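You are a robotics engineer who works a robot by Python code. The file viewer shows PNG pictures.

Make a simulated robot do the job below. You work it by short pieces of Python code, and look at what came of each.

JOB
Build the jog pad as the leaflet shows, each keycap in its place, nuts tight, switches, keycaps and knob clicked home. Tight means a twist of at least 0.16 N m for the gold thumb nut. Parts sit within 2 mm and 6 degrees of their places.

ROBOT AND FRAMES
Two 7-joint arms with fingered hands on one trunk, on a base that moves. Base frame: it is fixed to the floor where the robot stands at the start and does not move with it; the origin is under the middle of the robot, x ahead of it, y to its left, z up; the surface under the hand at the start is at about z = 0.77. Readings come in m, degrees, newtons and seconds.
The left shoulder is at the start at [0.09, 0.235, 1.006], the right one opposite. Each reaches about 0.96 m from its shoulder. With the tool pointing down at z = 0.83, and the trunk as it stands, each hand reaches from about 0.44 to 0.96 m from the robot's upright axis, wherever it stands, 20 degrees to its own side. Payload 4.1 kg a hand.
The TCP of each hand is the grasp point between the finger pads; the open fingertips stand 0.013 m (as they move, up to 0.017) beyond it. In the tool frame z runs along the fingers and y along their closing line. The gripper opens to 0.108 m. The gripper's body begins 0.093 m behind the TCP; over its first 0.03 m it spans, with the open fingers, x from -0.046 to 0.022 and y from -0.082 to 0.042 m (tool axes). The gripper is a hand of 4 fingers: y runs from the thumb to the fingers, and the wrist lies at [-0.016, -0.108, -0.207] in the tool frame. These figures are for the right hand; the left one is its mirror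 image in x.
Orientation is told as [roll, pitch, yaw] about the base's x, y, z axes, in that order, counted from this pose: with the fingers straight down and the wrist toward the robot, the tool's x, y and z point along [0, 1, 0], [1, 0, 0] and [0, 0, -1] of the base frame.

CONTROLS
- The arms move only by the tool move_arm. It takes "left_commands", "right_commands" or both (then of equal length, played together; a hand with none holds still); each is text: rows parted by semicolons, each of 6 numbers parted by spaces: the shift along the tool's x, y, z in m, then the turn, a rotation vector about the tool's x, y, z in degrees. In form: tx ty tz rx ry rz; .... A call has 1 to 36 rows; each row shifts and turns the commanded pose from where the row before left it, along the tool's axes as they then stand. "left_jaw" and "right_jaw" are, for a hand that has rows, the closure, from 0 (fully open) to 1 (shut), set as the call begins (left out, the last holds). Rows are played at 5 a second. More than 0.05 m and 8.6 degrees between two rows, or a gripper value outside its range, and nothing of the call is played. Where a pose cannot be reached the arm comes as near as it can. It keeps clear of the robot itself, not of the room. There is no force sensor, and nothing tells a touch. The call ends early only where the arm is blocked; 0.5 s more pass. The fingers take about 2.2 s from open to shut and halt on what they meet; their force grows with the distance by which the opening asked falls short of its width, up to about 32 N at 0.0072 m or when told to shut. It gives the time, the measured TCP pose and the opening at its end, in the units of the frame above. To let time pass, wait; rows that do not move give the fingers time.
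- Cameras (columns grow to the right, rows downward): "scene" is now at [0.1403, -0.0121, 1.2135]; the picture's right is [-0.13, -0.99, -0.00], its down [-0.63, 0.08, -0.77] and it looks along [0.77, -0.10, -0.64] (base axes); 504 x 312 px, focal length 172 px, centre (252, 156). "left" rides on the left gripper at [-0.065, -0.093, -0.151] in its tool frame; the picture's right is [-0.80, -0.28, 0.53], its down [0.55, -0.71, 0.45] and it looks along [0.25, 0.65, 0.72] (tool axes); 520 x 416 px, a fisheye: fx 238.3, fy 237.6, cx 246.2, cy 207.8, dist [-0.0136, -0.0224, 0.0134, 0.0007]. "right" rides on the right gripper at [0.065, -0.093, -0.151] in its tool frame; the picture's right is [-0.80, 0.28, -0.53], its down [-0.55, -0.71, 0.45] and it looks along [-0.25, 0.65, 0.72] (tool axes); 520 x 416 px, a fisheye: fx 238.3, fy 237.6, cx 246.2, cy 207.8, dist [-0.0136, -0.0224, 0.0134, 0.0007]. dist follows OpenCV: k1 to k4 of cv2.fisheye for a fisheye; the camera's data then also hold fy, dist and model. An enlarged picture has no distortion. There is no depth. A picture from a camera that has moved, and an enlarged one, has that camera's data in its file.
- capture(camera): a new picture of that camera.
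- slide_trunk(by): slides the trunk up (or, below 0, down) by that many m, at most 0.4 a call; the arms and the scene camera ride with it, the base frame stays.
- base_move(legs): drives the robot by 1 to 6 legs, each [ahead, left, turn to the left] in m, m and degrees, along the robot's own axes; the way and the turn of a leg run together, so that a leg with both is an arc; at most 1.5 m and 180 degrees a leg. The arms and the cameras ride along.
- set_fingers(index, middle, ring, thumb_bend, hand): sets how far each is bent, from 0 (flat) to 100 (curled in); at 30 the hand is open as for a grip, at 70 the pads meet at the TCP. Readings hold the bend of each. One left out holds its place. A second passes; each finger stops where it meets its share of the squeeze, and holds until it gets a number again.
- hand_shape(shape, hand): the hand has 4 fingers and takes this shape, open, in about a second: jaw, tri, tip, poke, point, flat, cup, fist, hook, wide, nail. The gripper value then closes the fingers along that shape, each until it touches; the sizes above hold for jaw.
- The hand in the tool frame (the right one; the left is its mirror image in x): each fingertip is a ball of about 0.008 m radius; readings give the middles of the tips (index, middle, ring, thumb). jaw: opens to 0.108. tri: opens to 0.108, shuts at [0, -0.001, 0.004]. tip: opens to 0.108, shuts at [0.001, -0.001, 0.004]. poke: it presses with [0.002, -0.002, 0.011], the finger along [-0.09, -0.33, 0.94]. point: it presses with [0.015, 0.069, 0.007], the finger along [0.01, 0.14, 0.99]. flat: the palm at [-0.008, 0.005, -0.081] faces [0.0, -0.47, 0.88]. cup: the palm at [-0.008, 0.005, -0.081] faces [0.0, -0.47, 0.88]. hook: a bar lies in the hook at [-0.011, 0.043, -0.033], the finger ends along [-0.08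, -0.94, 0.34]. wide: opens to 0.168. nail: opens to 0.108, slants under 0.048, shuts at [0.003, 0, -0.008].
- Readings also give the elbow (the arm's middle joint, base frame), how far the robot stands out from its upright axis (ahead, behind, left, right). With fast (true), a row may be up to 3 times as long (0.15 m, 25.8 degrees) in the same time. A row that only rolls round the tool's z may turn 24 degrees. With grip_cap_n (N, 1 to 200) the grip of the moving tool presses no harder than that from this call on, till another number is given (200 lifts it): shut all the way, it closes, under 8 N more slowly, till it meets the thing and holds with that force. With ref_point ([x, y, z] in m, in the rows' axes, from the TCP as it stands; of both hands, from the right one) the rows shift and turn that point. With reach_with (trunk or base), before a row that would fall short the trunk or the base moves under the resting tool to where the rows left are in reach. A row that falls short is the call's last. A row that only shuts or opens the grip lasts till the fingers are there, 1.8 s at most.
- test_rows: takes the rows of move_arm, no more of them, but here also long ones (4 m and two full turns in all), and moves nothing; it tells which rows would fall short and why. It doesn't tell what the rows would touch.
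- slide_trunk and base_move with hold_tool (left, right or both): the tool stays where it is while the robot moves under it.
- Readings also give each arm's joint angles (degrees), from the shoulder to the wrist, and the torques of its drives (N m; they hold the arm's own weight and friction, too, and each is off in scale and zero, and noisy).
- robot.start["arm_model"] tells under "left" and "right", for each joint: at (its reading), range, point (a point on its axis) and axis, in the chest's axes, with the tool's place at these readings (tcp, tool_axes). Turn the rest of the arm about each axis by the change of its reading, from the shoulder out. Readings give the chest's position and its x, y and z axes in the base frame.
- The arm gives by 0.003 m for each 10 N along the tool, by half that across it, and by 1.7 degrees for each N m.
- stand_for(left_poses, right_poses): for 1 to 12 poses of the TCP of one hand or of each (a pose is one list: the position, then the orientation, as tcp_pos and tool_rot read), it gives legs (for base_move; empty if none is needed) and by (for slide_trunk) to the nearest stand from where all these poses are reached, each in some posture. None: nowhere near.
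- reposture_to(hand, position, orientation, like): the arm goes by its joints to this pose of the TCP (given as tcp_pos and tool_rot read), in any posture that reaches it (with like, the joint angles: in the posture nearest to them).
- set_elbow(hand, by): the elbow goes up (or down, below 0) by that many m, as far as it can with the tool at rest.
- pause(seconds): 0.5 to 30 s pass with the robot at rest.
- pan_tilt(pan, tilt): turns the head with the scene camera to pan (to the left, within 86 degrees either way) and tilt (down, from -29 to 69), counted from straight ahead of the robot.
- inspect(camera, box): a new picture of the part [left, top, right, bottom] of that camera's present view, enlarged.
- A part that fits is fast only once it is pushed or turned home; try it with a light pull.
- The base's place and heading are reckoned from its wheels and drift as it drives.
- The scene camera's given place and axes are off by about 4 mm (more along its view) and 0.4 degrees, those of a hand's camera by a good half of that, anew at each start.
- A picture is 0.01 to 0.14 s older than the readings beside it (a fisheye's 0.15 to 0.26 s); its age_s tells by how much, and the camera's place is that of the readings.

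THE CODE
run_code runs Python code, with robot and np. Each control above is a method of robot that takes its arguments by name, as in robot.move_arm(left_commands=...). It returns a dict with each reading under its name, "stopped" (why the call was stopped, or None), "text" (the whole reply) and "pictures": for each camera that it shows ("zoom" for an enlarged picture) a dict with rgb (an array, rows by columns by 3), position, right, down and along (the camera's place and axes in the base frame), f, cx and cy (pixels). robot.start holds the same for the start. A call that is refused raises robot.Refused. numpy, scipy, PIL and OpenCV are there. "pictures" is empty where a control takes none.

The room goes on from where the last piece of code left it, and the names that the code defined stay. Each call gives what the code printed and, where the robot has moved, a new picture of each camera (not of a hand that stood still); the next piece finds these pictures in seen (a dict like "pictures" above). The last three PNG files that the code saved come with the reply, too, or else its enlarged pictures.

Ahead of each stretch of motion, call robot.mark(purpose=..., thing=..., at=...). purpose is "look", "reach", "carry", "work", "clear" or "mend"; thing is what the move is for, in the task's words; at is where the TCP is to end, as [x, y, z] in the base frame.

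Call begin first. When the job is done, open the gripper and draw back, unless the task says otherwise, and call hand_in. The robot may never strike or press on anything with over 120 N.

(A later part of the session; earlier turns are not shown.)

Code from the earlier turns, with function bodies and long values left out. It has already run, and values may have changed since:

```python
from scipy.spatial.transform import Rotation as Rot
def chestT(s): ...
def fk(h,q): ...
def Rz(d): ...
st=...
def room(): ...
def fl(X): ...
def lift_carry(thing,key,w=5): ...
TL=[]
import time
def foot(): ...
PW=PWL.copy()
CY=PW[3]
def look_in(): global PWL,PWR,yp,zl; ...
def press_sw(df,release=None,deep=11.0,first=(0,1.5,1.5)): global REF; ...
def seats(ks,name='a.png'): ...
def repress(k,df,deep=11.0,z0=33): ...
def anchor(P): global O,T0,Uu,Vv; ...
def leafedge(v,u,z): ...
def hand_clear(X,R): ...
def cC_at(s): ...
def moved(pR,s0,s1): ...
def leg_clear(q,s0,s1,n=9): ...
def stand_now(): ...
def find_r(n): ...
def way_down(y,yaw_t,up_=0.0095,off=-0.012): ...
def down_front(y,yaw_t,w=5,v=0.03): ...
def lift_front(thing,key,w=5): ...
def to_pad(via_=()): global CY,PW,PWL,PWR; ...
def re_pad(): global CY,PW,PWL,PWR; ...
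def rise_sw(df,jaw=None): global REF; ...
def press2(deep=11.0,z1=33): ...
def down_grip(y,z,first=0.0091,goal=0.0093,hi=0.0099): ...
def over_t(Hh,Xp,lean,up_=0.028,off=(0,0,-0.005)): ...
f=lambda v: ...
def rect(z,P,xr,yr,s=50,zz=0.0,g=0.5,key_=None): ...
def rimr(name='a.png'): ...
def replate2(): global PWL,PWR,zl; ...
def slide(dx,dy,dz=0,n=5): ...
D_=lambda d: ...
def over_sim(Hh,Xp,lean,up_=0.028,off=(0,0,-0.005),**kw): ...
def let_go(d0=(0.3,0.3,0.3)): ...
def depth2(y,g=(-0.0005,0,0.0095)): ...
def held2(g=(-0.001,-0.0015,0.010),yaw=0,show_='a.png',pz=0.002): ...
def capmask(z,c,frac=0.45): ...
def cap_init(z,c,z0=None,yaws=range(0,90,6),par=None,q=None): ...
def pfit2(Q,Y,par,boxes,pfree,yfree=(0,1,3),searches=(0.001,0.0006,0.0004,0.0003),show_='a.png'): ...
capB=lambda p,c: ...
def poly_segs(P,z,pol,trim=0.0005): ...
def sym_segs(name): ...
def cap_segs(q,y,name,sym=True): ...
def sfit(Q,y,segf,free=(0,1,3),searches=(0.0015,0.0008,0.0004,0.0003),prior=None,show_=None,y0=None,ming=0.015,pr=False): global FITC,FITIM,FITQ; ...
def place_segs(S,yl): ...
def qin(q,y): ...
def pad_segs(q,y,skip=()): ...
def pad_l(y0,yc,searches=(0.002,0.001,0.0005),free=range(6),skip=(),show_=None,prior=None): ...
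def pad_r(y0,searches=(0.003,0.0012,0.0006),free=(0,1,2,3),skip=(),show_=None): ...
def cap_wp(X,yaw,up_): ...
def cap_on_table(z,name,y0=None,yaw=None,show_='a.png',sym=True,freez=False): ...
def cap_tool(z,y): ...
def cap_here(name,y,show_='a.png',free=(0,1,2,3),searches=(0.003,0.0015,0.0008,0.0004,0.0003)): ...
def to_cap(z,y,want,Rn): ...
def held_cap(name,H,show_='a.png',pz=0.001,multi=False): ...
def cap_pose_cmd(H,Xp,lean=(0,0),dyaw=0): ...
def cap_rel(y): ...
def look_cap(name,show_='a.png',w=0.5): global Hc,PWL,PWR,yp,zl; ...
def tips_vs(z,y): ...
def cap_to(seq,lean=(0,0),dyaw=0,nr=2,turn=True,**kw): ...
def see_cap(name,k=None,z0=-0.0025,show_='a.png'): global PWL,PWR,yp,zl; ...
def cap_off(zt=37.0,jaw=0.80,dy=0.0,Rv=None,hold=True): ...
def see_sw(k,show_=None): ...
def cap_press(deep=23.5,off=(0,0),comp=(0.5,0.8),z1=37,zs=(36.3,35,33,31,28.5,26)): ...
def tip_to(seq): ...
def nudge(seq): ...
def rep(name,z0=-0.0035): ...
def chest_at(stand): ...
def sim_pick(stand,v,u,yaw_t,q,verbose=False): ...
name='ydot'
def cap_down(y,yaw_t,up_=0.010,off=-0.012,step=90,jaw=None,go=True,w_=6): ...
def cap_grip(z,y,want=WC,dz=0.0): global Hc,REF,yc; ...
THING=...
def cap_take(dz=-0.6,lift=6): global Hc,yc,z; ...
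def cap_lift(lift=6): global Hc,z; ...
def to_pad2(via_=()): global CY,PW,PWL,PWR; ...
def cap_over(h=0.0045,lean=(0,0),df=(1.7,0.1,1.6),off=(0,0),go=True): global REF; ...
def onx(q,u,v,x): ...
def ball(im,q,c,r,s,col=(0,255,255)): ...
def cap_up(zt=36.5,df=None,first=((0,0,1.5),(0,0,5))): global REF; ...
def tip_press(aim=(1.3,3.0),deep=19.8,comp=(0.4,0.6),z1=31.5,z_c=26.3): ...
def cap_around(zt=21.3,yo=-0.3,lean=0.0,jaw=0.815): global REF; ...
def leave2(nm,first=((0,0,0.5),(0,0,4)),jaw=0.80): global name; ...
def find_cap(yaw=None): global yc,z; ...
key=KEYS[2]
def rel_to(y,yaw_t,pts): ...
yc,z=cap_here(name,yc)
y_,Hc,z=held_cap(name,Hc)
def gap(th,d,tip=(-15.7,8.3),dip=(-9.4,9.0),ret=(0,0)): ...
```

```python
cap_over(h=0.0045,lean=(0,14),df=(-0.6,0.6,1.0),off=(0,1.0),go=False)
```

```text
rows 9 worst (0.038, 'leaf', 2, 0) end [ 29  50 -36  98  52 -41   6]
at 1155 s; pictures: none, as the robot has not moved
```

```python
cap_over(h=0.0045,lean=(0,14),df=(-0.6,0.6,1.0),off=(0,1.0))
```

```text
rows 9 worst (0.038, 'leaf', 2, 0) end [ 29  50 -36  98  52 -41   6] 
t 1157.3 stopped None base [0.2753, -0.237, -45.7] chest [0.2792, -0.2418, 1.1967]
left [0.9675, -0.5493, 0.8151] vu [ 0.415  -0.6031  0.8151] [0.3, -14.2, -79.5] w 0.0126 q [28.8, 50.0, -35.7, 98.0, 52.8, -41.0, 4.8]
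  rows 9 err mm [ 0.1 -0.7 -0.8] deg [ 0.33  0.07 -0.11] [64.0, 100.0, 100.0, 66.0]
  CAP [-0.19 -1.02  3.15] yaw -0.2 axis [ 0.2 13.2] | mono [-0.2  -1.    3.17] (70, 65, 0.019) right dx,dy [-0.02 -0.04] (78, 63, 0.058) dz -0.04 top in tool [ 0.3 -0.8  3. ] pad (1133, 1015, 0.075)
  F [0. 0. 0.] tips [[14.7, -14.7, 27.2], [14.3, 15.8, 20.8]]
  tool in plate [14.56  1.18 27.54] cmd [15.39  2.8  27.92] diff [-0.83 -1.62 -0.38] PWL [1.2  0.83 0.2 ] [ 9.95 -0.25 -0.  ]
(0.039, 'back')
at 1157 s; pictures: scene, left, a.png
```

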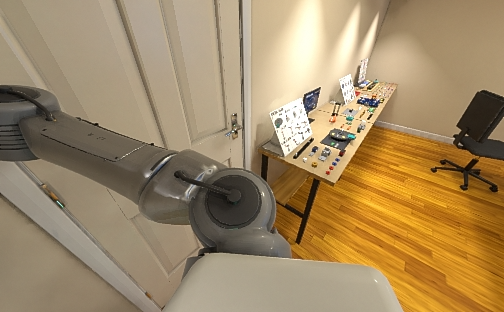

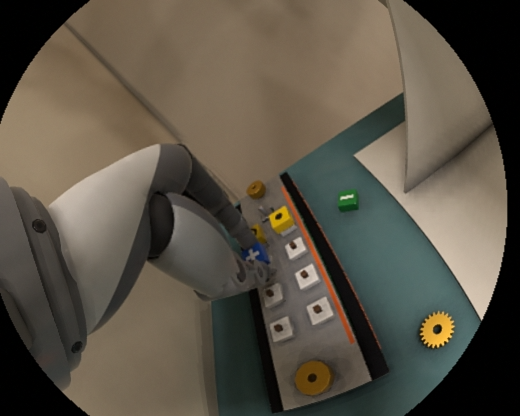

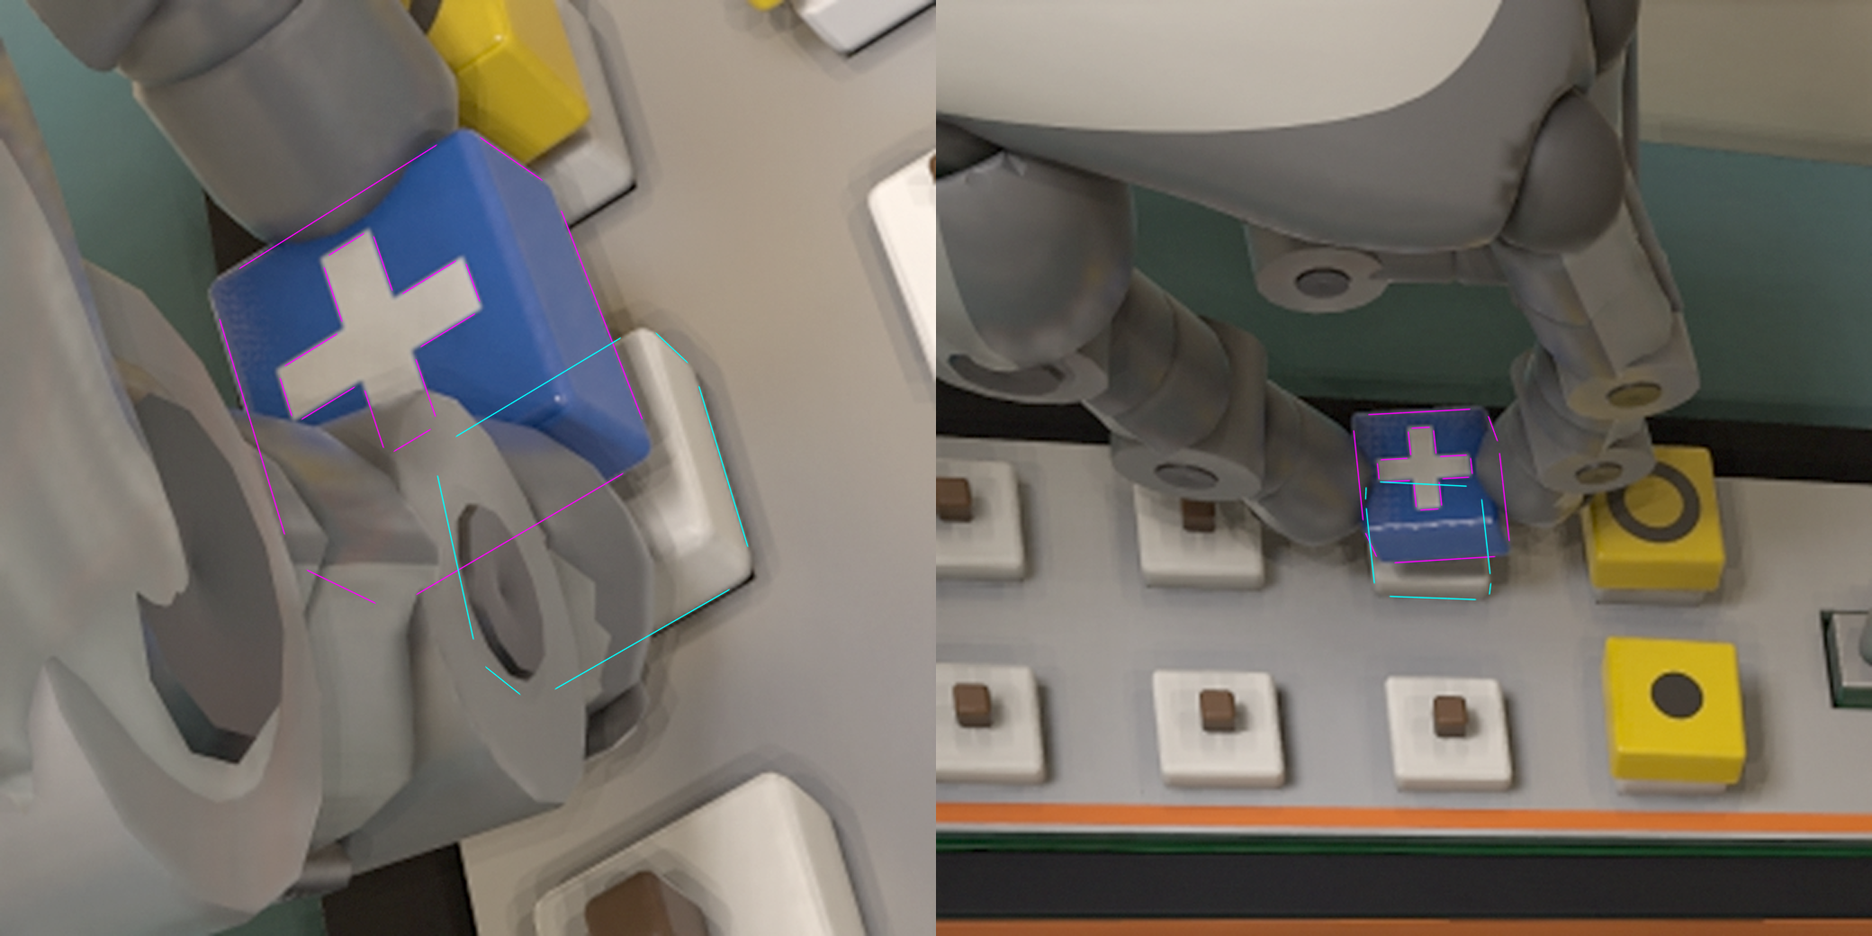

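```python
cap_to([(-0.1,-0.6,2.4),(-0.03,-0.25,1.6),(0,-0.1,1.0)],lean=(0,14.3),nr=2);time.sleep(0.4);look_cap(name)
```

```text
t 1158.4 stopped None base [0.2753, -0.237, -45.7] chest [0.2792, -0.2418, 1.1967]
left [0.9686, -0.548, 0.8138] vu [ 0.4163 -0.602   0.8138] [0.4, -15.1, -79.1] w 0.0126 q [28.0, 49.8, -35.3, 98.2, 52.1, -40.0, 5.0]
  rows 3 err mm [ 1.2 -0.5  0.1] deg [0.25 0.12 0.12] [64.0, 100.0, 100.0, 66.0]
  CAP [ 0.42 -1.01  1.76] yaw 0.2 axis [ 0.3 13.8] | mono [ 0.46 -1.1   1.68] (67, 64, 0.023) right dx,dy [0.01 0.15] (79, 63, 0.059) dz 0.17 top in tool [ 0.3 -0.8  2.9] pad (1136, 960, 0.063)
  F [-0.  -0.1  0.2] tips [[15.4, -14.5, 26.0], [14.8, 15.8, 19.2]]
  tool in plate [15.21  1.32 26.11] cmd [15.53  3.9  25.74] diff [-0.32 -2.58  0.37] PWL [ 1.71  1.6  -0.37] [ 9.85 -0.31 -0.16]
at 1158 s; pictures: scene, a.png
```

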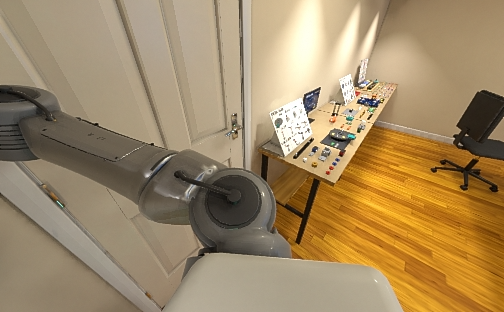

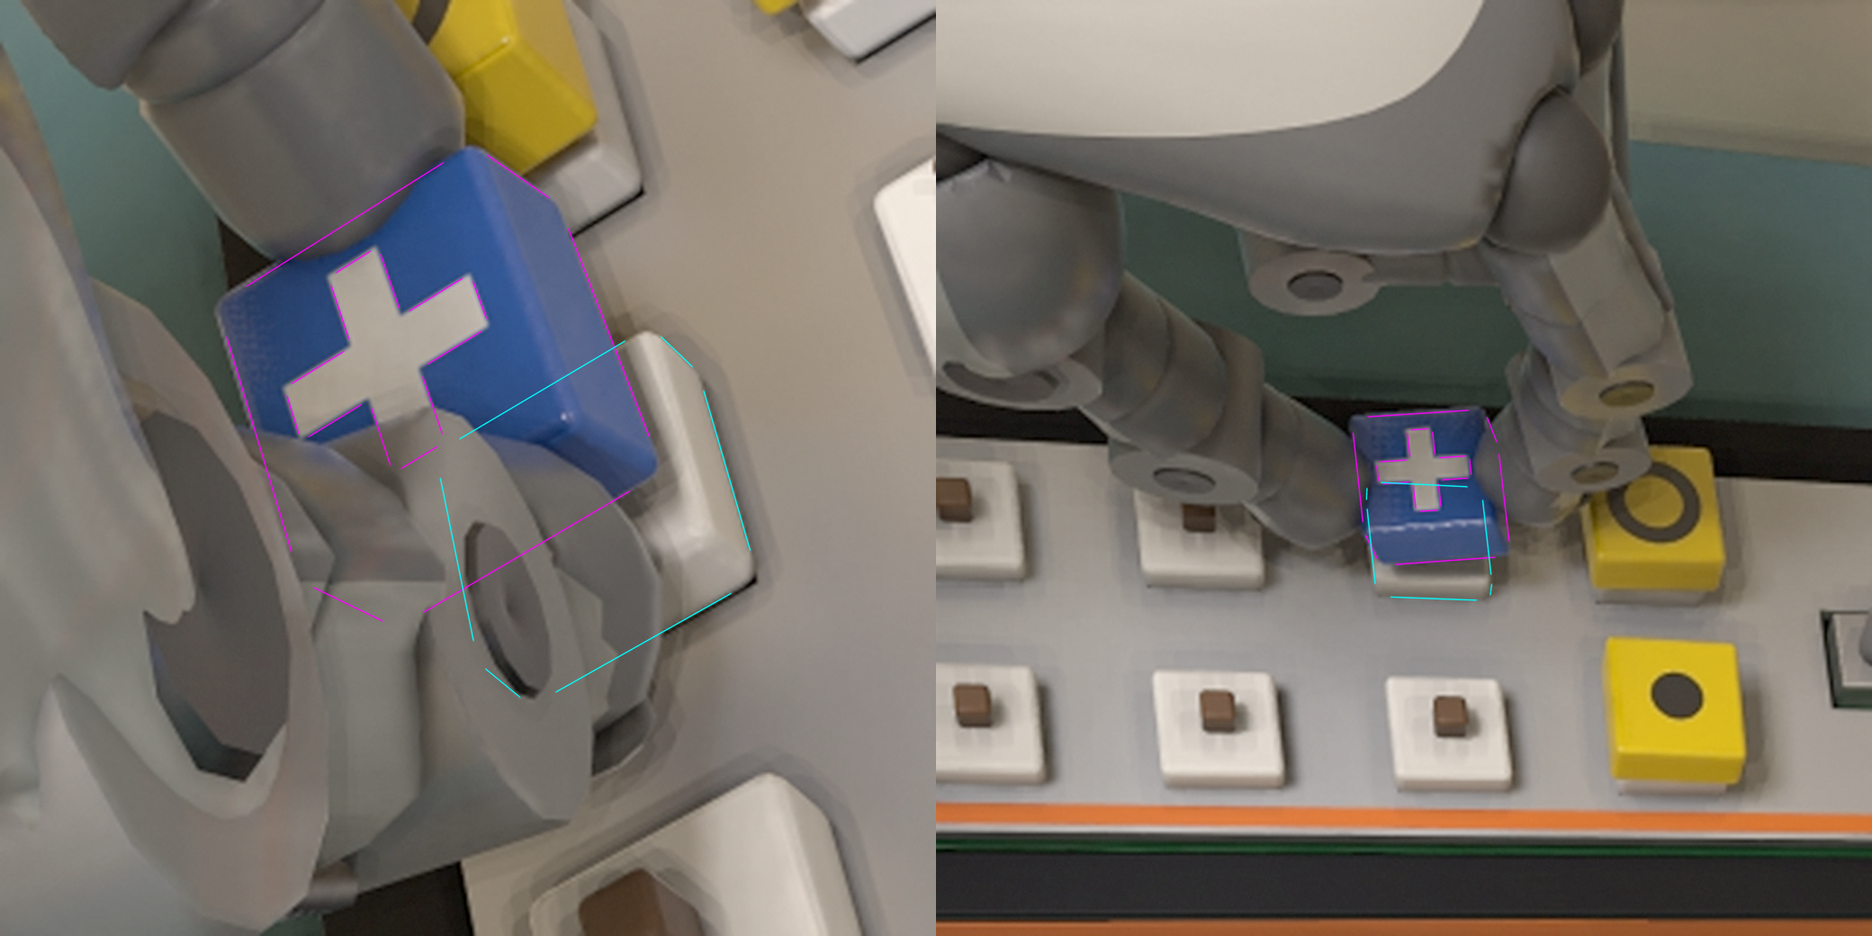

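```python
nudge([(-0.1,0.4,-0.3),(-0.25,0.8,-0.6),(-0.35,1.05,-0.85)]);time.sleep(0.4);look_cap(name)
```

```text
t 1159.5 stopped None base [0.2753, -0.237, -45.7] chest [0.2792, -0.2418, 1.1967]
left [0.9671, -0.5476, 0.813] vu [ 0.4148 -0.6014  0.813 ] [0.4, -15.1, -79.1] w 0.014 q [27.8, 49.9, -35.3, 98.2, 52.1, -39.9, 5.0]
  rows 3 err mm [ 0.2 -1.1  0.1] deg [0.25 0.12 0.12] [64.0, 100.0, 100.0, 65.0]
  CAP [-0.39 -0.81  1.97] yaw 0.6 axis [ 0.3 12.6] | mono [-0.33 -0.93  1.85] (69, 66, 0.023) right dx,dy [0.06 0.22] (79, 63, 0.056) dz 0.24 top in tool [ 0.2 -0.5  2.7] pad (1126, 996, 0.072)
  F [-0.3 -0.5 -1. ] tips [[14.6, -14.3, 25.9], [14.1, 16.1, 19.0]]
  tool in plate [14.43  1.6  26.01] cmd [15.18  4.95 24.89] diff [-0.75 -3.36  1.13] PWL [ 1.33  2.18 -2.39] [ 9.96 -0.32 -0.14]
at 1159 s; pictures: scene, a.png
```

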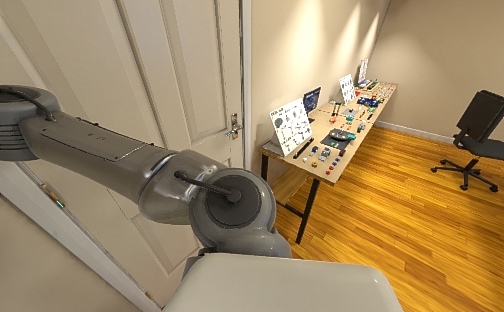

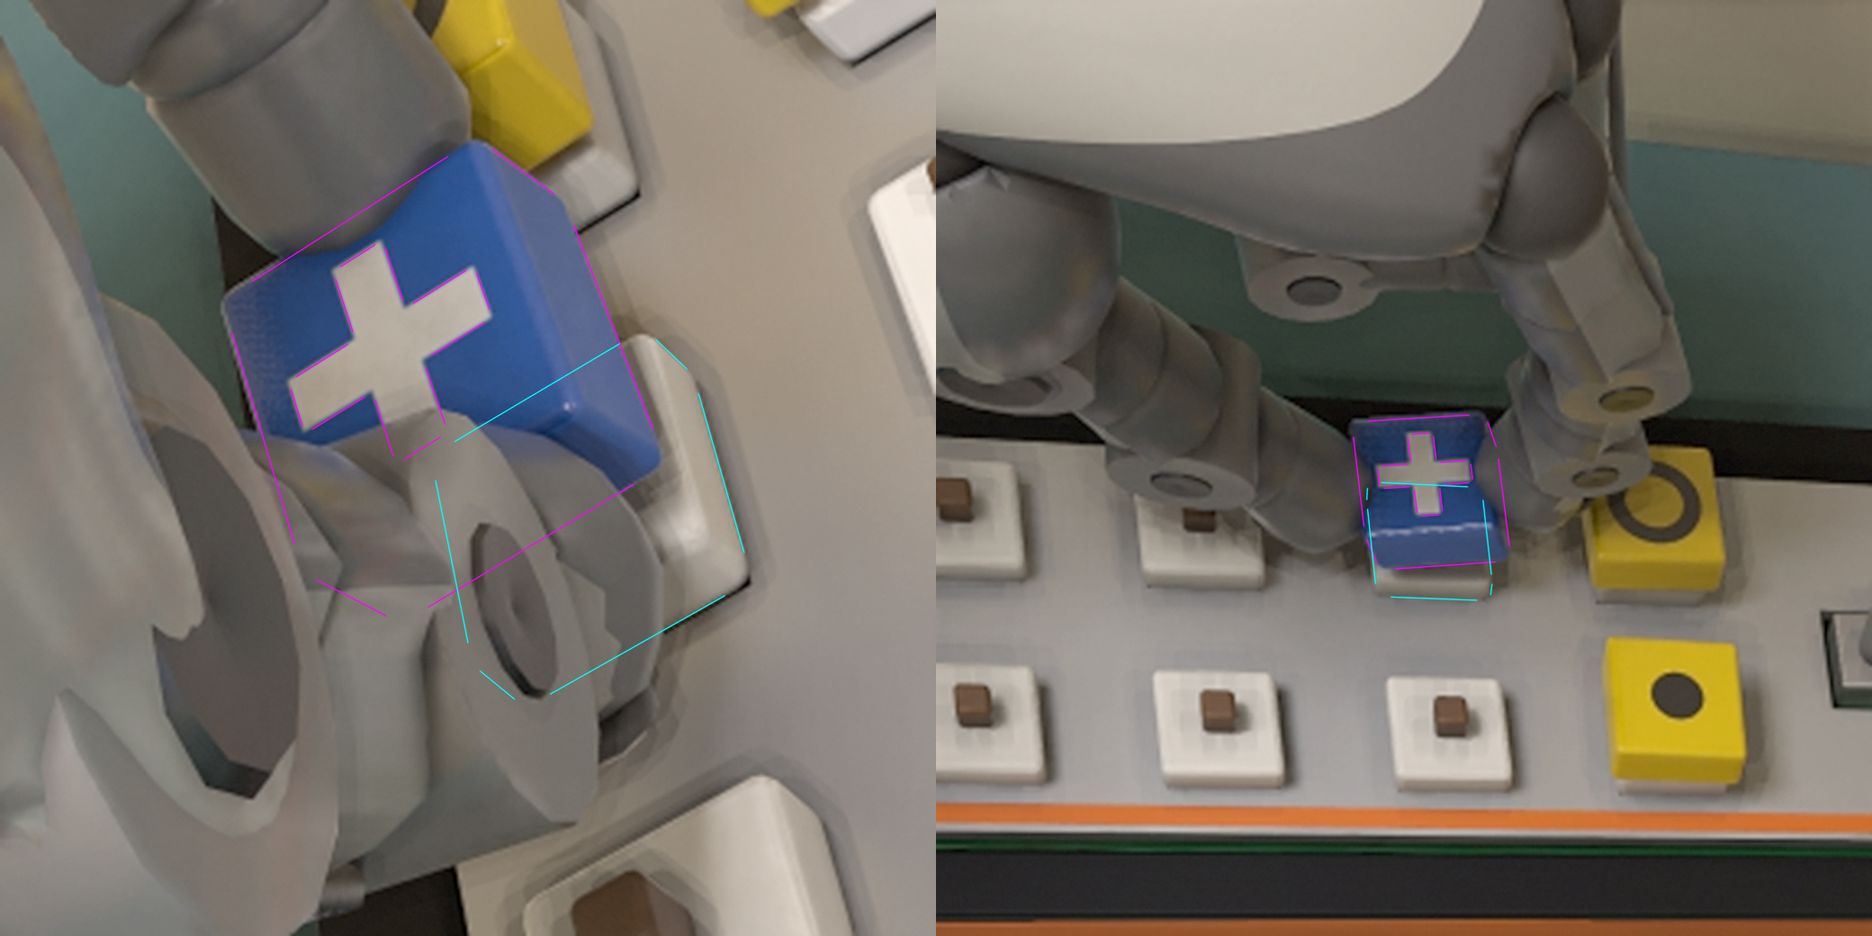

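```python
nudge([(0.1,0.3,-0.35),(0.2,0.6,-0.7),(0.25,0.8,-1.0)]);time.sleep(0.4);look_cap(name)
```

```text
t 1160.6 stopped None base [0.2753, -0.237, -45.7] chest [0.2793, -0.2418, 1.1967]
left [0.9673, -0.5468, 0.8103] vu [ 0.4151 -0.6006  0.8103] [0.4, -15.1, -79.1] w 0.0142 q [27.7, 49.9, -35.3, 98.2, 52.0, -39.8, 4.9]
  rows 3 err mm [ 0.3 -1.1 -1.6] deg [0.25 0.12 0.12] [64.0, 100.0, 100.0, 65.0]
  CAP [ 0.55  0.66 -0.03] yaw 0.4 axis [ 0.3 13.1] | mono [ 0.56  0.63 -0.06] (69, 66, 0.026) right dx,dy [-0.    0.05] (79, 62, 0.058) dz 0.05 top in tool [ 0.2 -0.8  2.7] pad (1119, 931, 0.054)
  F [-0.6 -1.2 -1.6] tips [[15.6, -13.0, 24.0], [15.0, 17.4, 17.1]]
  tool in plate [15.37  2.87 24.09] cmd [15.43  5.75 23.89] diff [-0.06 -2.88  0.21] PWL [ 0.75  1.07 -1.02] [ 9.83 -0.27 -0.2 ]
at 1161 s; pictures: scene, a.png
```

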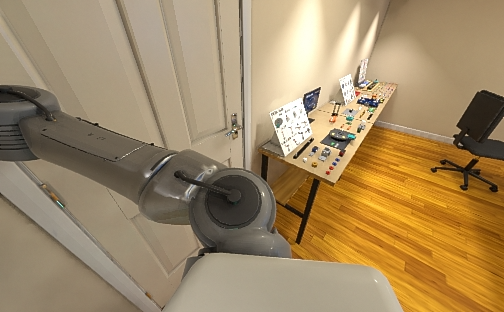

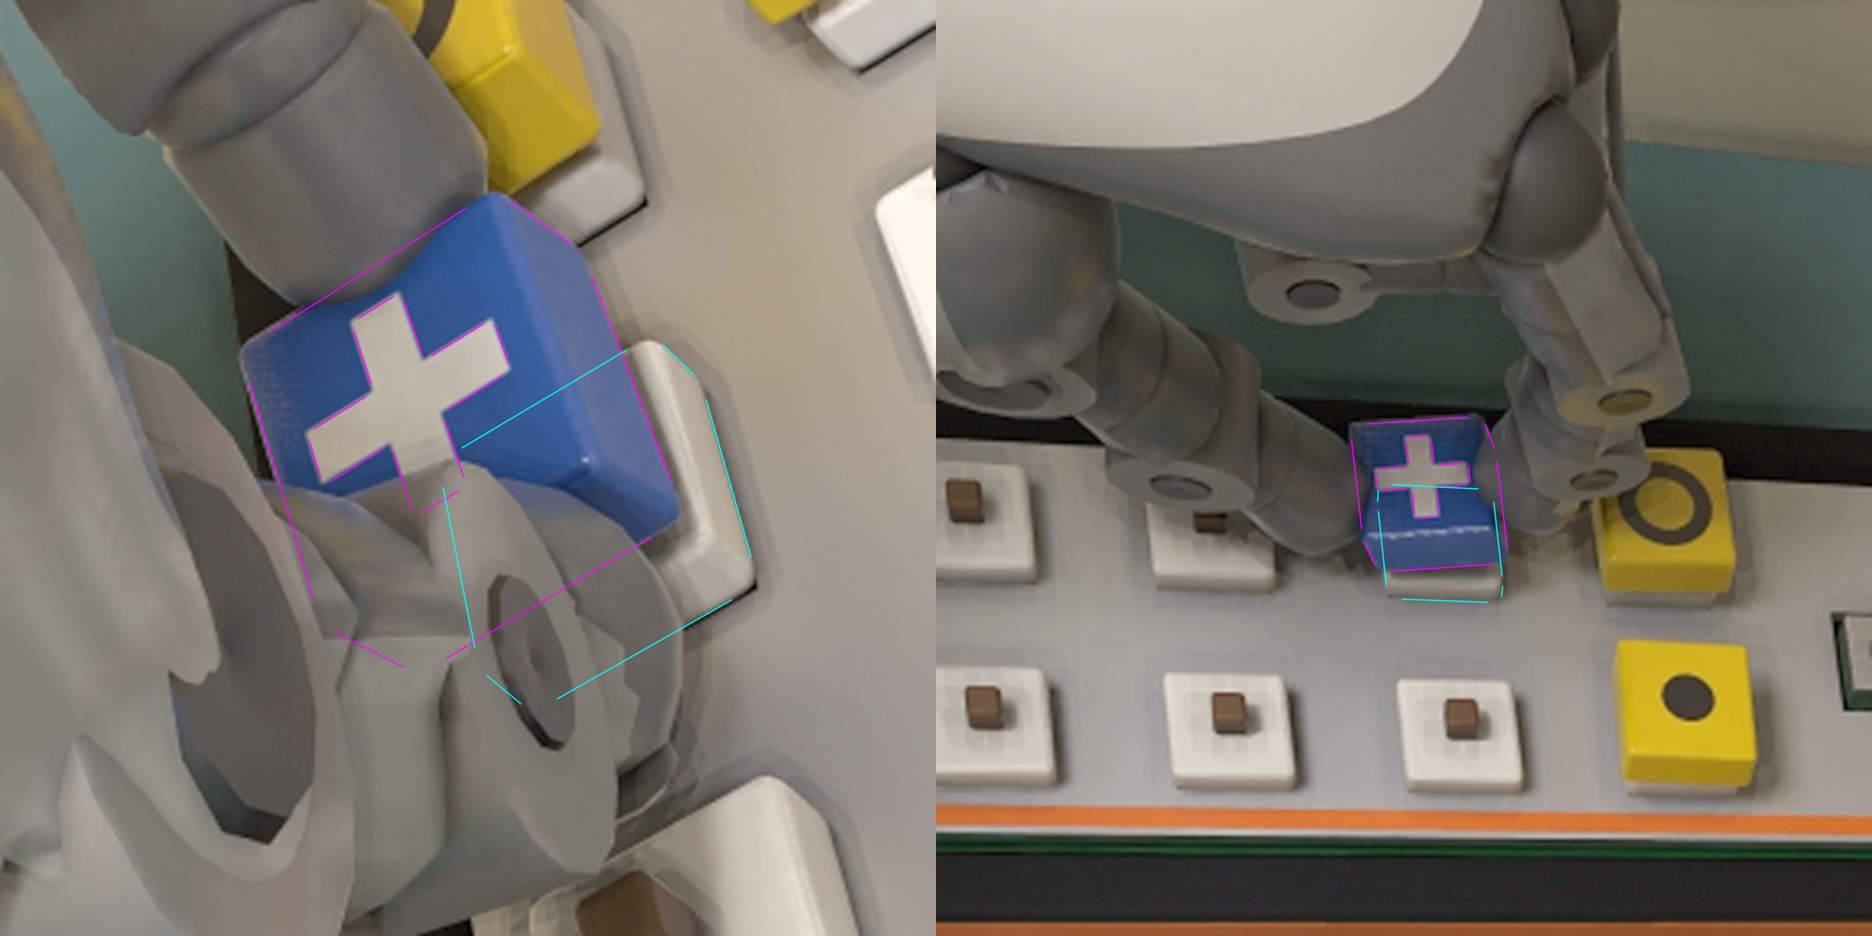

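```python
nudge([(-0.15,-0.4,0),(-0.3,-0.8,0),(-0.4,-1.1,0)]);time.sleep(0.4);look_cap(name)
```

```text
t 1161.5 stopped None base [0.2753, -0.237, -45.7] chest [0.2792, -0.2418, 1.1967]
left [0.9677, -0.5489, 0.8105] vu [ 0.4153 -0.6028  0.8105] [0.4, -15.1, -79.1] w 0.0142 q [27.8, 49.7, -35.4, 98.1, 51.9, -39.8, 5.0]
  rows 3 err mm [ 0.9 -2.1 -1.4] deg [0.25 0.12 0.12] [64.0, 100.0, 100.0, 65.0]
  CAP [ 0.56 -0.64  0.77] yaw 0.4 axis [ 0.2 13.1] | mono [ 0.58 -0.68  0.73] (69, 66, 0.019) right dx,dy [0.02 0.07] (79, 66, 0.039) dz 0.08 top in tool [ 0.2 -0.7  2.7] pad (1109, 951, 0.075)
  F [-0.3 -0.4 -0.5] tips [[15.5, -14.2, 24.8], [15.0, 16.1, 17.9]]
  tool in plate [15.36  1.62 24.9 ] cmd [15.03  4.65 23.89] diff [ 0.33 -3.03  1.02] PWL [ 0.09 -0.51 -1.39] [ 9.91 -0.26 -0.15]
at 1162 s; pictures: scene, a.png
```

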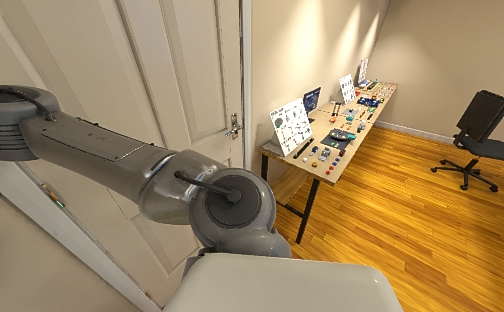

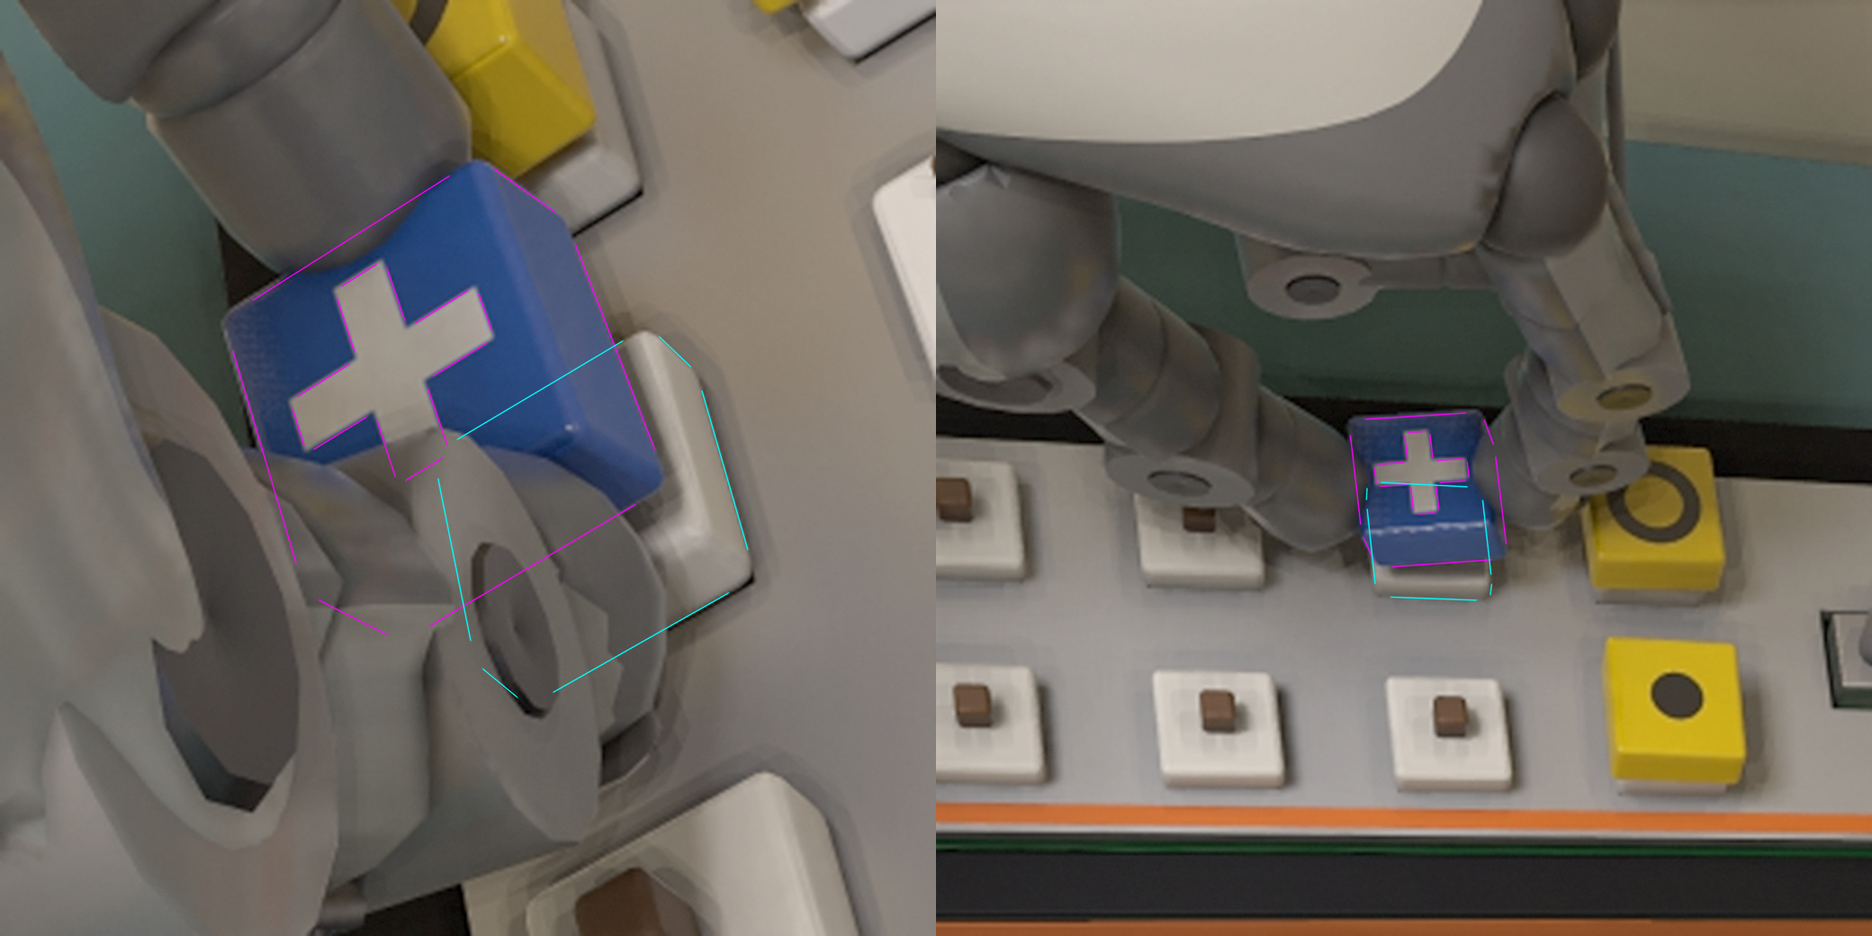

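```python
nudge([(-0.3,0.3,0),(-0.5,0.6,-0.3),(-0.55,0.8,-0.7)]);time.sleep(0.4);look_cap(name)
```

```text
t 1162.2 stopped None base [0.2753, -0.237, -45.7] chest [0.2792, -0.2418, 1.1967]
left [0.9669, -0.5474, 0.811] vu [ 0.4147 -0.6012  0.811 ] [0.4, -15.1, -79.1] w 0.0142 q [27.6, 49.8, -35.3, 98.2, 51.9, -39.8, 5.0]
  rows 3 err mm [ 0.8 -1.3 -0.2] deg [0.25 0.12 0.12] [64.0, 100.0, 100.0, 65.0]
  CAP [-0.54 -0.83  0.32] yaw 0.4 axis [ 0.1 13. ] | mono [-0.52 -0.87  0.28] (70, 66, 0.022) right dx,dy [0.02 0.07] (80, 64, 0.053) dz 0.08 top in tool [ 0.2 -0.8  2.7] pad (1131, 981, 0.076)
  F [-0.7 -0.6 -1.3] tips [[14.4, -14.5, 24.3], [13.9, 15.9, 17.4]]
  tool in plate [14.24  1.37 24.42] cmd [14.48  5.45 23.19] diff [-0.24 -4.09  1.24] PWL [ 0.76  2.28 -2.03] [ 9.97 -0.18 -0.02]
at 1162 s; pictures: scene, a.png
```

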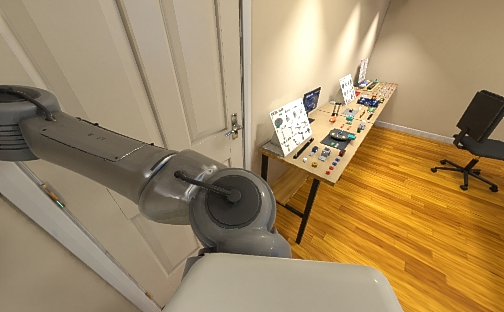

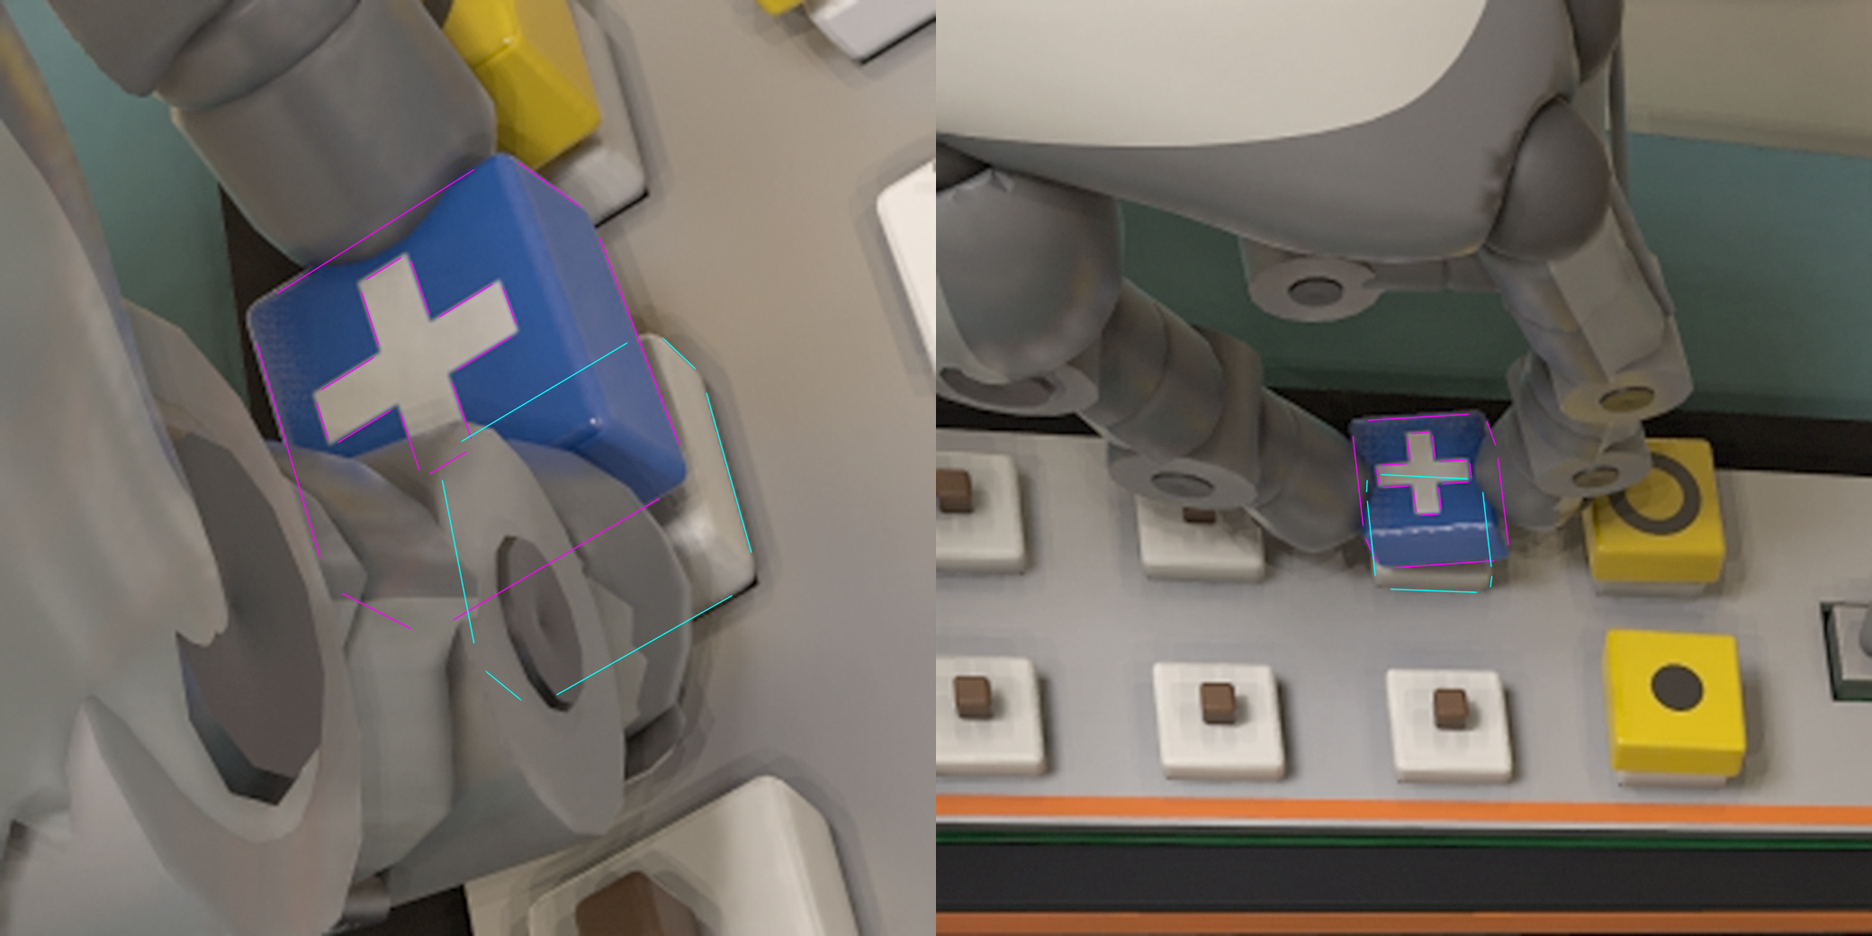

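```python
print(len(TL))
def jac(q):
    c,C=chestT(st);pp,RR,P,A=fk('left',q);J=np.vstack([C@np.cross(A,pp-P).T,C@A.T]);Mm=Rz(CY).T
    return np.vstack([Mm@J[:3],Mm@J[3:]])
q0=np.array(st['left_joint angles']);J=jac(q0);print(np.round(J[:3]*np.radians(0.1)*1000,2))
for t in TL[-7:]: print(np.round(Rz(CY).T@(t['cmd']-PW[:3])*1000,2),np.round(t['tp']*1000,2),np.round(Rot.from_matrix(t['Rp']@(Rz(CY).T@t['Rc']).T).as_rotvec(degrees=True),2),t['q'])
```

```text
120
[[ 0.13  0.92  0.54 -0.71 -0.3  -0.03 -0.07]
 [-0.76  0.56 -0.18 -0.26  0.01 -0.3  -0.02]
 [ 1.05  0.21  0.77  0.48 -0.1   0.28  0.02]]
[-18.62 -36.47  22.3 ] [-15.05 -30.57  21.81] [0.01 0.09 0.62] [ 38.9  46.5 -43.1  94.7  53.4 -56.3  10.4]
[15.39  2.8  27.92] [14.56  1.18 27.54] [ 0.46  0.16 -0.1 ] [ 28.8  50.  -35.7  98.   52.8 -41.    4.8]
[15.53  3.9  25.74] [15.21  1.32 26.11] [0.49 0.47 0.03] [ 28.   49.8 -35.3  98.2  52.1 -40.    5. ]
[15.18  4.95 24.89] [14.43  1.6  26.01] [0.44 0.47 0.01] [ 27.8  49.9 -35.3  98.2  52.1 -39.9   5. ]
[15.43  5.75 23.89] [15.37  2.87 24.09] [0.47 0.52 0.07] [ 27.7  49.9 -35.3  98.2  52.  -39.8   4.9]
[15.03  4.65 23.89] [15.36  1.62 24.9 ] [0.42 0.4  0.03] [ 27.8  49.7 -35.4  98.1  51.9 -39.8   5. ]
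[14.48  5.45 23.19] [14.24  1.37 24.42] [0.42 0.46 0.02] [ 27.6  49.8 -35.3  98.2  51.9 -39.8   5. ]
at 1162 s; pictures: none, as the robot has not moved
```

```python
def dq_cmd(J,dx):
    Wj=np.diag([1,1,1,.3,.3,.3]);return np.degrees(np.linalg.pinv(Wj@J)@(Wj@dx))
def step6(a,b):
    Mm=Rz(CY).T;return np.r_[Mm@(b['cmd']-a['cmd']),Mm@Rot.from_matrix(b['Rc']@a['Rc'].T).as_rotvec()]
runs=[];cur=[0]
for i in range(1,len(TL)):
    d=step6(TL[i-1],TL[i])
    if np.linalg.norm(d[:3])<0.009 and np.linalg.norm(d[3:])<0.09: cur.append(i)
    else: runs.append(cur);cur=[i]
runs.append(cur);runs=[r for r in runs if len(r)>=3]
for r in runs:
    print('run',r[0],len(r),TL[r[0]]['q'].round())
    for i in r[1:]:
        J=jac(TL[i]['q']);d=step6(TL[i-1],TL[i]);m=(TL[i]['tp']-TL[i-1]['tp'])*1000
        if r[0]>70: print('  ',np.round(d[:3]*1000,2),np.round(m,2),'dq',np.round(dq_cmd(J,d),2),'meas',np.round(TL[i]['q']-TL[i-1]['q'],1))
```

```text
run 0 9 [ 69.  58. -99.  92.  60. -16.  37.]
run 16 12 [  72.   61. -102.   98.   49.  -24.   48.]
run 30 5 [  69.   66. -102.   99.   45.  -19.   48.]
run 37 17 [  68.   66. -100.  104.   36.  -24.   58.]
run 55 9 [ 28.  54. -36. 103.  54. -55.   6.]
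run 65 8 [ 27.  52. -36. 107.  48. -57.  13.]
run 75 6 [ 38.  47. -44.  95.  42. -50.   9.]
   [-2.32 -1.39 -6.54] [-3.29 -2.01 -6.63] dq [ 1.45 -1.5  -1.22 -1.4  -1.26 -3.83  2.06] meas [ 1.4 -1.5 -1.1 -1.2 -1.4 -4.   2.3]
   [ 0.89  0.52 -0.66] [ 1.04  0.95 -1.1 ] dq [-0.05  0.05  0.01 -0.09  0.07  0.14 -0.12] meas [-0.1  0.   0.  -0.1  0.1  0.2 -0.1]
   [-0.06 -0.17 -1.47] [ 0.05 -0.2  -0.42] dq [-0.06 -0.1  -0.05 -0.16 -0.09  0.14 -0.03] meas [ 0.  -0.1  0.  -0.2 -0.1  0.1  0. ]
   [-0.1  -0.04 -1.52] [-0.11 -0.27 -1.59] dq [-0.08 -0.09 -0.05 -0.14 -0.1   0.14 -0.02] meas [ 0.  -0.1 -0.1 -0.2 -0.1  0.1 -0.1]
   [-0.02  0.11 -2.57] [-0.01 -0.11 -1.78] dq [-0.14 -0.14 -0.07 -0.23 -0.16  0.25 -0.06] meas [-0.1 -0.1  0.  -0.2 -0.1  0.2  0. ]
run 88 4 [ 42.  45. -43.  87.  58. -55.   5.]
   [-0.3 -0.6 -2.2] [-0.74 -0.16 -3.16] dq [-0.04 -0.2  -0.1  -0.27 -0.12  0.19 -0.09] meas [-0.1 -0.1  0.  -0.1 -0.2  0.2  0. ]
   [ 0.2 -0.1  2.9] [0.77 0.01 2.59] dq [ 0.15  0.15  0.09  0.22  0.14 -0.25  0.11] meas [ 0.1  0.2  0.1  0.2  0.2 -0.3  0.1]
   [0. 0. 0.] [0.05 0.15 0.21] dq [0. 0. 0. 0. 0. 0. 0.] meas [ 0.   0.   0.   0.   0.   0.  -0.1]
run 92 4 [ 42.  47. -42.  90.  59. -56.   5.]
   [-0.27  0.56 -0.5 ] [-0.67  1.19 -0.91] dq [-0.1   0.03  0.    0.11 -0.06  0.03  0.05] meas [-0.1 -0.1  0.   0.1 -0.2 -0.1  0.1]
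   [-1.08  2.91 -7.9 ] [-1.04  2.97 -5.54] dq [-0.76 -0.12 -0.15  0.01 -0.49  0.66 -0.07] meas [-0.7  0.   0.   0.1 -0.4  0.6 -0.1]
   [ 0.51  0.7  -4.  ] [ 0.25 -0.58 -0.32] dq [-0.24 -0.13 -0.09 -0.32 -0.09  0.38 -0.26] meas [-0.1 -0.1  0.1 -0.4  0.2  0.4 -0.4]
run 97 5 [ 42.  46. -44.  87.  58. -55.   5.]
   [-0.71 -0.79 -1.6 ] [-0.53 -0.72 -2.36] dq [-0.02 -0.19 -0.09 -0.18 -0.15  0.12  0.01] meas [ 0.  -0.2 -0.1 -0.1 -0.2  0.1  0. ]
   [-0.01 -0.9   0.  ] [-0.16  0.   -0.27] dq [ 0.1  -0.11 -0.03 -0.17  0.01  0.   -0.04] meas [0. 0. 0. 0. 0. 0. 0.]
   [-0.01 -1.    0.  ] [-0.63 -0.59 -0.26] dq [ 0.12 -0.12 -0.04 -0.19  0.01  0.   -0.05] meas [ 0.  -0.1  0.  -0.1 -0.1  0.   0.1]
   [-0.01 -1.    0.  ] [ 0.01 -1.96 -0.09] dq [ 0.12 -0.12 -0.04 -0.19  0.01  0.01 -0.05] meas [ 0.3 -0.3 -0.1 -0.4  0.1  0.  -0.1]
run 103 5 [ 39.  47. -43.  96.  54. -57.  11.]
   [ 2.67 -0.79 -2.7 ] [ 2.98 -1.37 -2.54] dq [-0.55  0.05  0.19 -0.35  0.02  1.61 -1.21] meas [-0.4  0.   0.1 -0.2 -0.4  1.3 -1. ]
   [-0.19  0.75 -0.4 ] [-0.1   1.09 -0.66] dq [-0.11  0.06  0.01  0.12 -0.05  0.03  0.04] meas [-0.1  0.1  0.   0.1  0.   0.1  0. ]
   [-0.25 -0.1  -2.7 ] [-0.36 -0.5  -2.75] dq [-0.13 -0.17 -0.1  -0.23 -0.16  0.23 -0.09] meas [-0.1 -0.2 -0.1 -0.3 -0.2  0.2 -0.1]
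   [0. 0. 0.] [ 0.01 -0.15  0.14] dq [0. 0. 0. 0. 0. 0. 0.] meas [0. 0. 0. 0. 0. 0. 0.]
run 110 4 [ 39.  46. -43.  94.  53. -56.  10.]
   [0. 0. 0.] [ 0.01  0.7  -0.7 ] dq [0. 0. 0. 0. 0. 0. 0.] meas [ 0.   0.   0.   0.1 -0.2  0.   0.1]
   [0. 0. 0.] [ 0.   -0.42 -0.23] dq [0. 0. 0. 0. 0. 0. 0.] meas [0. 0. 0. 0. 0. 0. 0.]
   [0. 0. 3.] [ 0.29 -0.13  1.85] dq [ 0.14  0.16  0.1   0.27  0.15 -0.28  0.13] meas [ 0.1  0.2  0.1  0.2  0.2 -0.3  0. ]
run 114 6 [ 29.  50. -36.  98.  53. -41.   5.]
   [ 0.14  1.1  -2.18] [ 0.65  0.14 -1.43] dq [-0.82 -0.19  0.34  0.13 -0.78  1.02  0.01] meas [-0.8 -0.2  0.4  0.2 -0.7  1.   0.2]
   [-0.35  1.05 -0.85] [-0.78  0.27 -0.09] dq [-0.19  0.04  0.03  0.11 -0.09  0.07  0.02] meas [-0.2  0.1  0.   0.   0.   0.1  0. ]
   [ 0.25  0.8  -1.  ] [ 0.95  1.28 -1.92] dq [-0.12  0.04 -0.   -0.02  0.04  0.12 -0.09] meas [-0.1  0.   0.   0.  -0.1  0.1 -0.1]
   [-0.4 -1.1  0. ] [-0.02 -1.25  0.81] dq [ 0.11 -0.14 -0.04 -0.1  -0.09 -0.05  0.05] meas [ 0.1 -0.2 -0.1 -0.1 -0.1  0.   0.1]
   [-0.55  0.8  -0.7 ] [-1.12 -0.26 -0.48] dq [-0.16  0.01  0.02  0.12 -0.13  0.04  0.06] meas [-0.2  0.1  0.1  0.1  0.   0.   0. ]
at 1162 s; pictures: none, as the robot has not moved
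```

```python
nudge([(0.3,0.5,0.2),(0.55,0.75,0.0),(0.55,0.6,-0.4)]);time.sleep(0.4);look_cap(name)
```

```text
t 1163.3 stopped None base [0.2753, -0.237, -45.7] chest [0.2792, -0.2417, 1.1967]
left [0.9674, -0.5459, 0.8108] vu [ 0.4154 -0.5997  0.8108] [0.4, -15.1, -79.1] w 0.0142 q [27.5, 49.9, -35.3, 98.4, 51.9, -39.7, 4.9]
  rows 3 err mm [ 0.9 -0.4  0. ] deg [0.25 0.12 0.12] [64.0, 100.0, 100.0, 65.0]
  CAP [-0.37  1.58 -0.43] yaw 0.4 axis [ 0.3 12.9] | mono [-0.35  1.53 -0.47] (70, 65, 0.019) right dx,dy [0.02 0.08] (81, 64, 0.06) dz 0.09 top in tool [ 0.2 -0.8  2.7] pad (1119, 963, 0.067)
  F [0.6 1.  1.2] tips [[14.6, -12.1, 23.5], [14.1, 18.2, 16.7]]
  tool in plate [14.45  3.75 23.68] cmd [15.03  6.05 22.79] diff [-0.58 -2.3   0.9 ] PWL [ 1.28  1.01 -1.34] [ 9.79 -0.29 -0.16]
at 1163 s; pictures: scene, a.png
```

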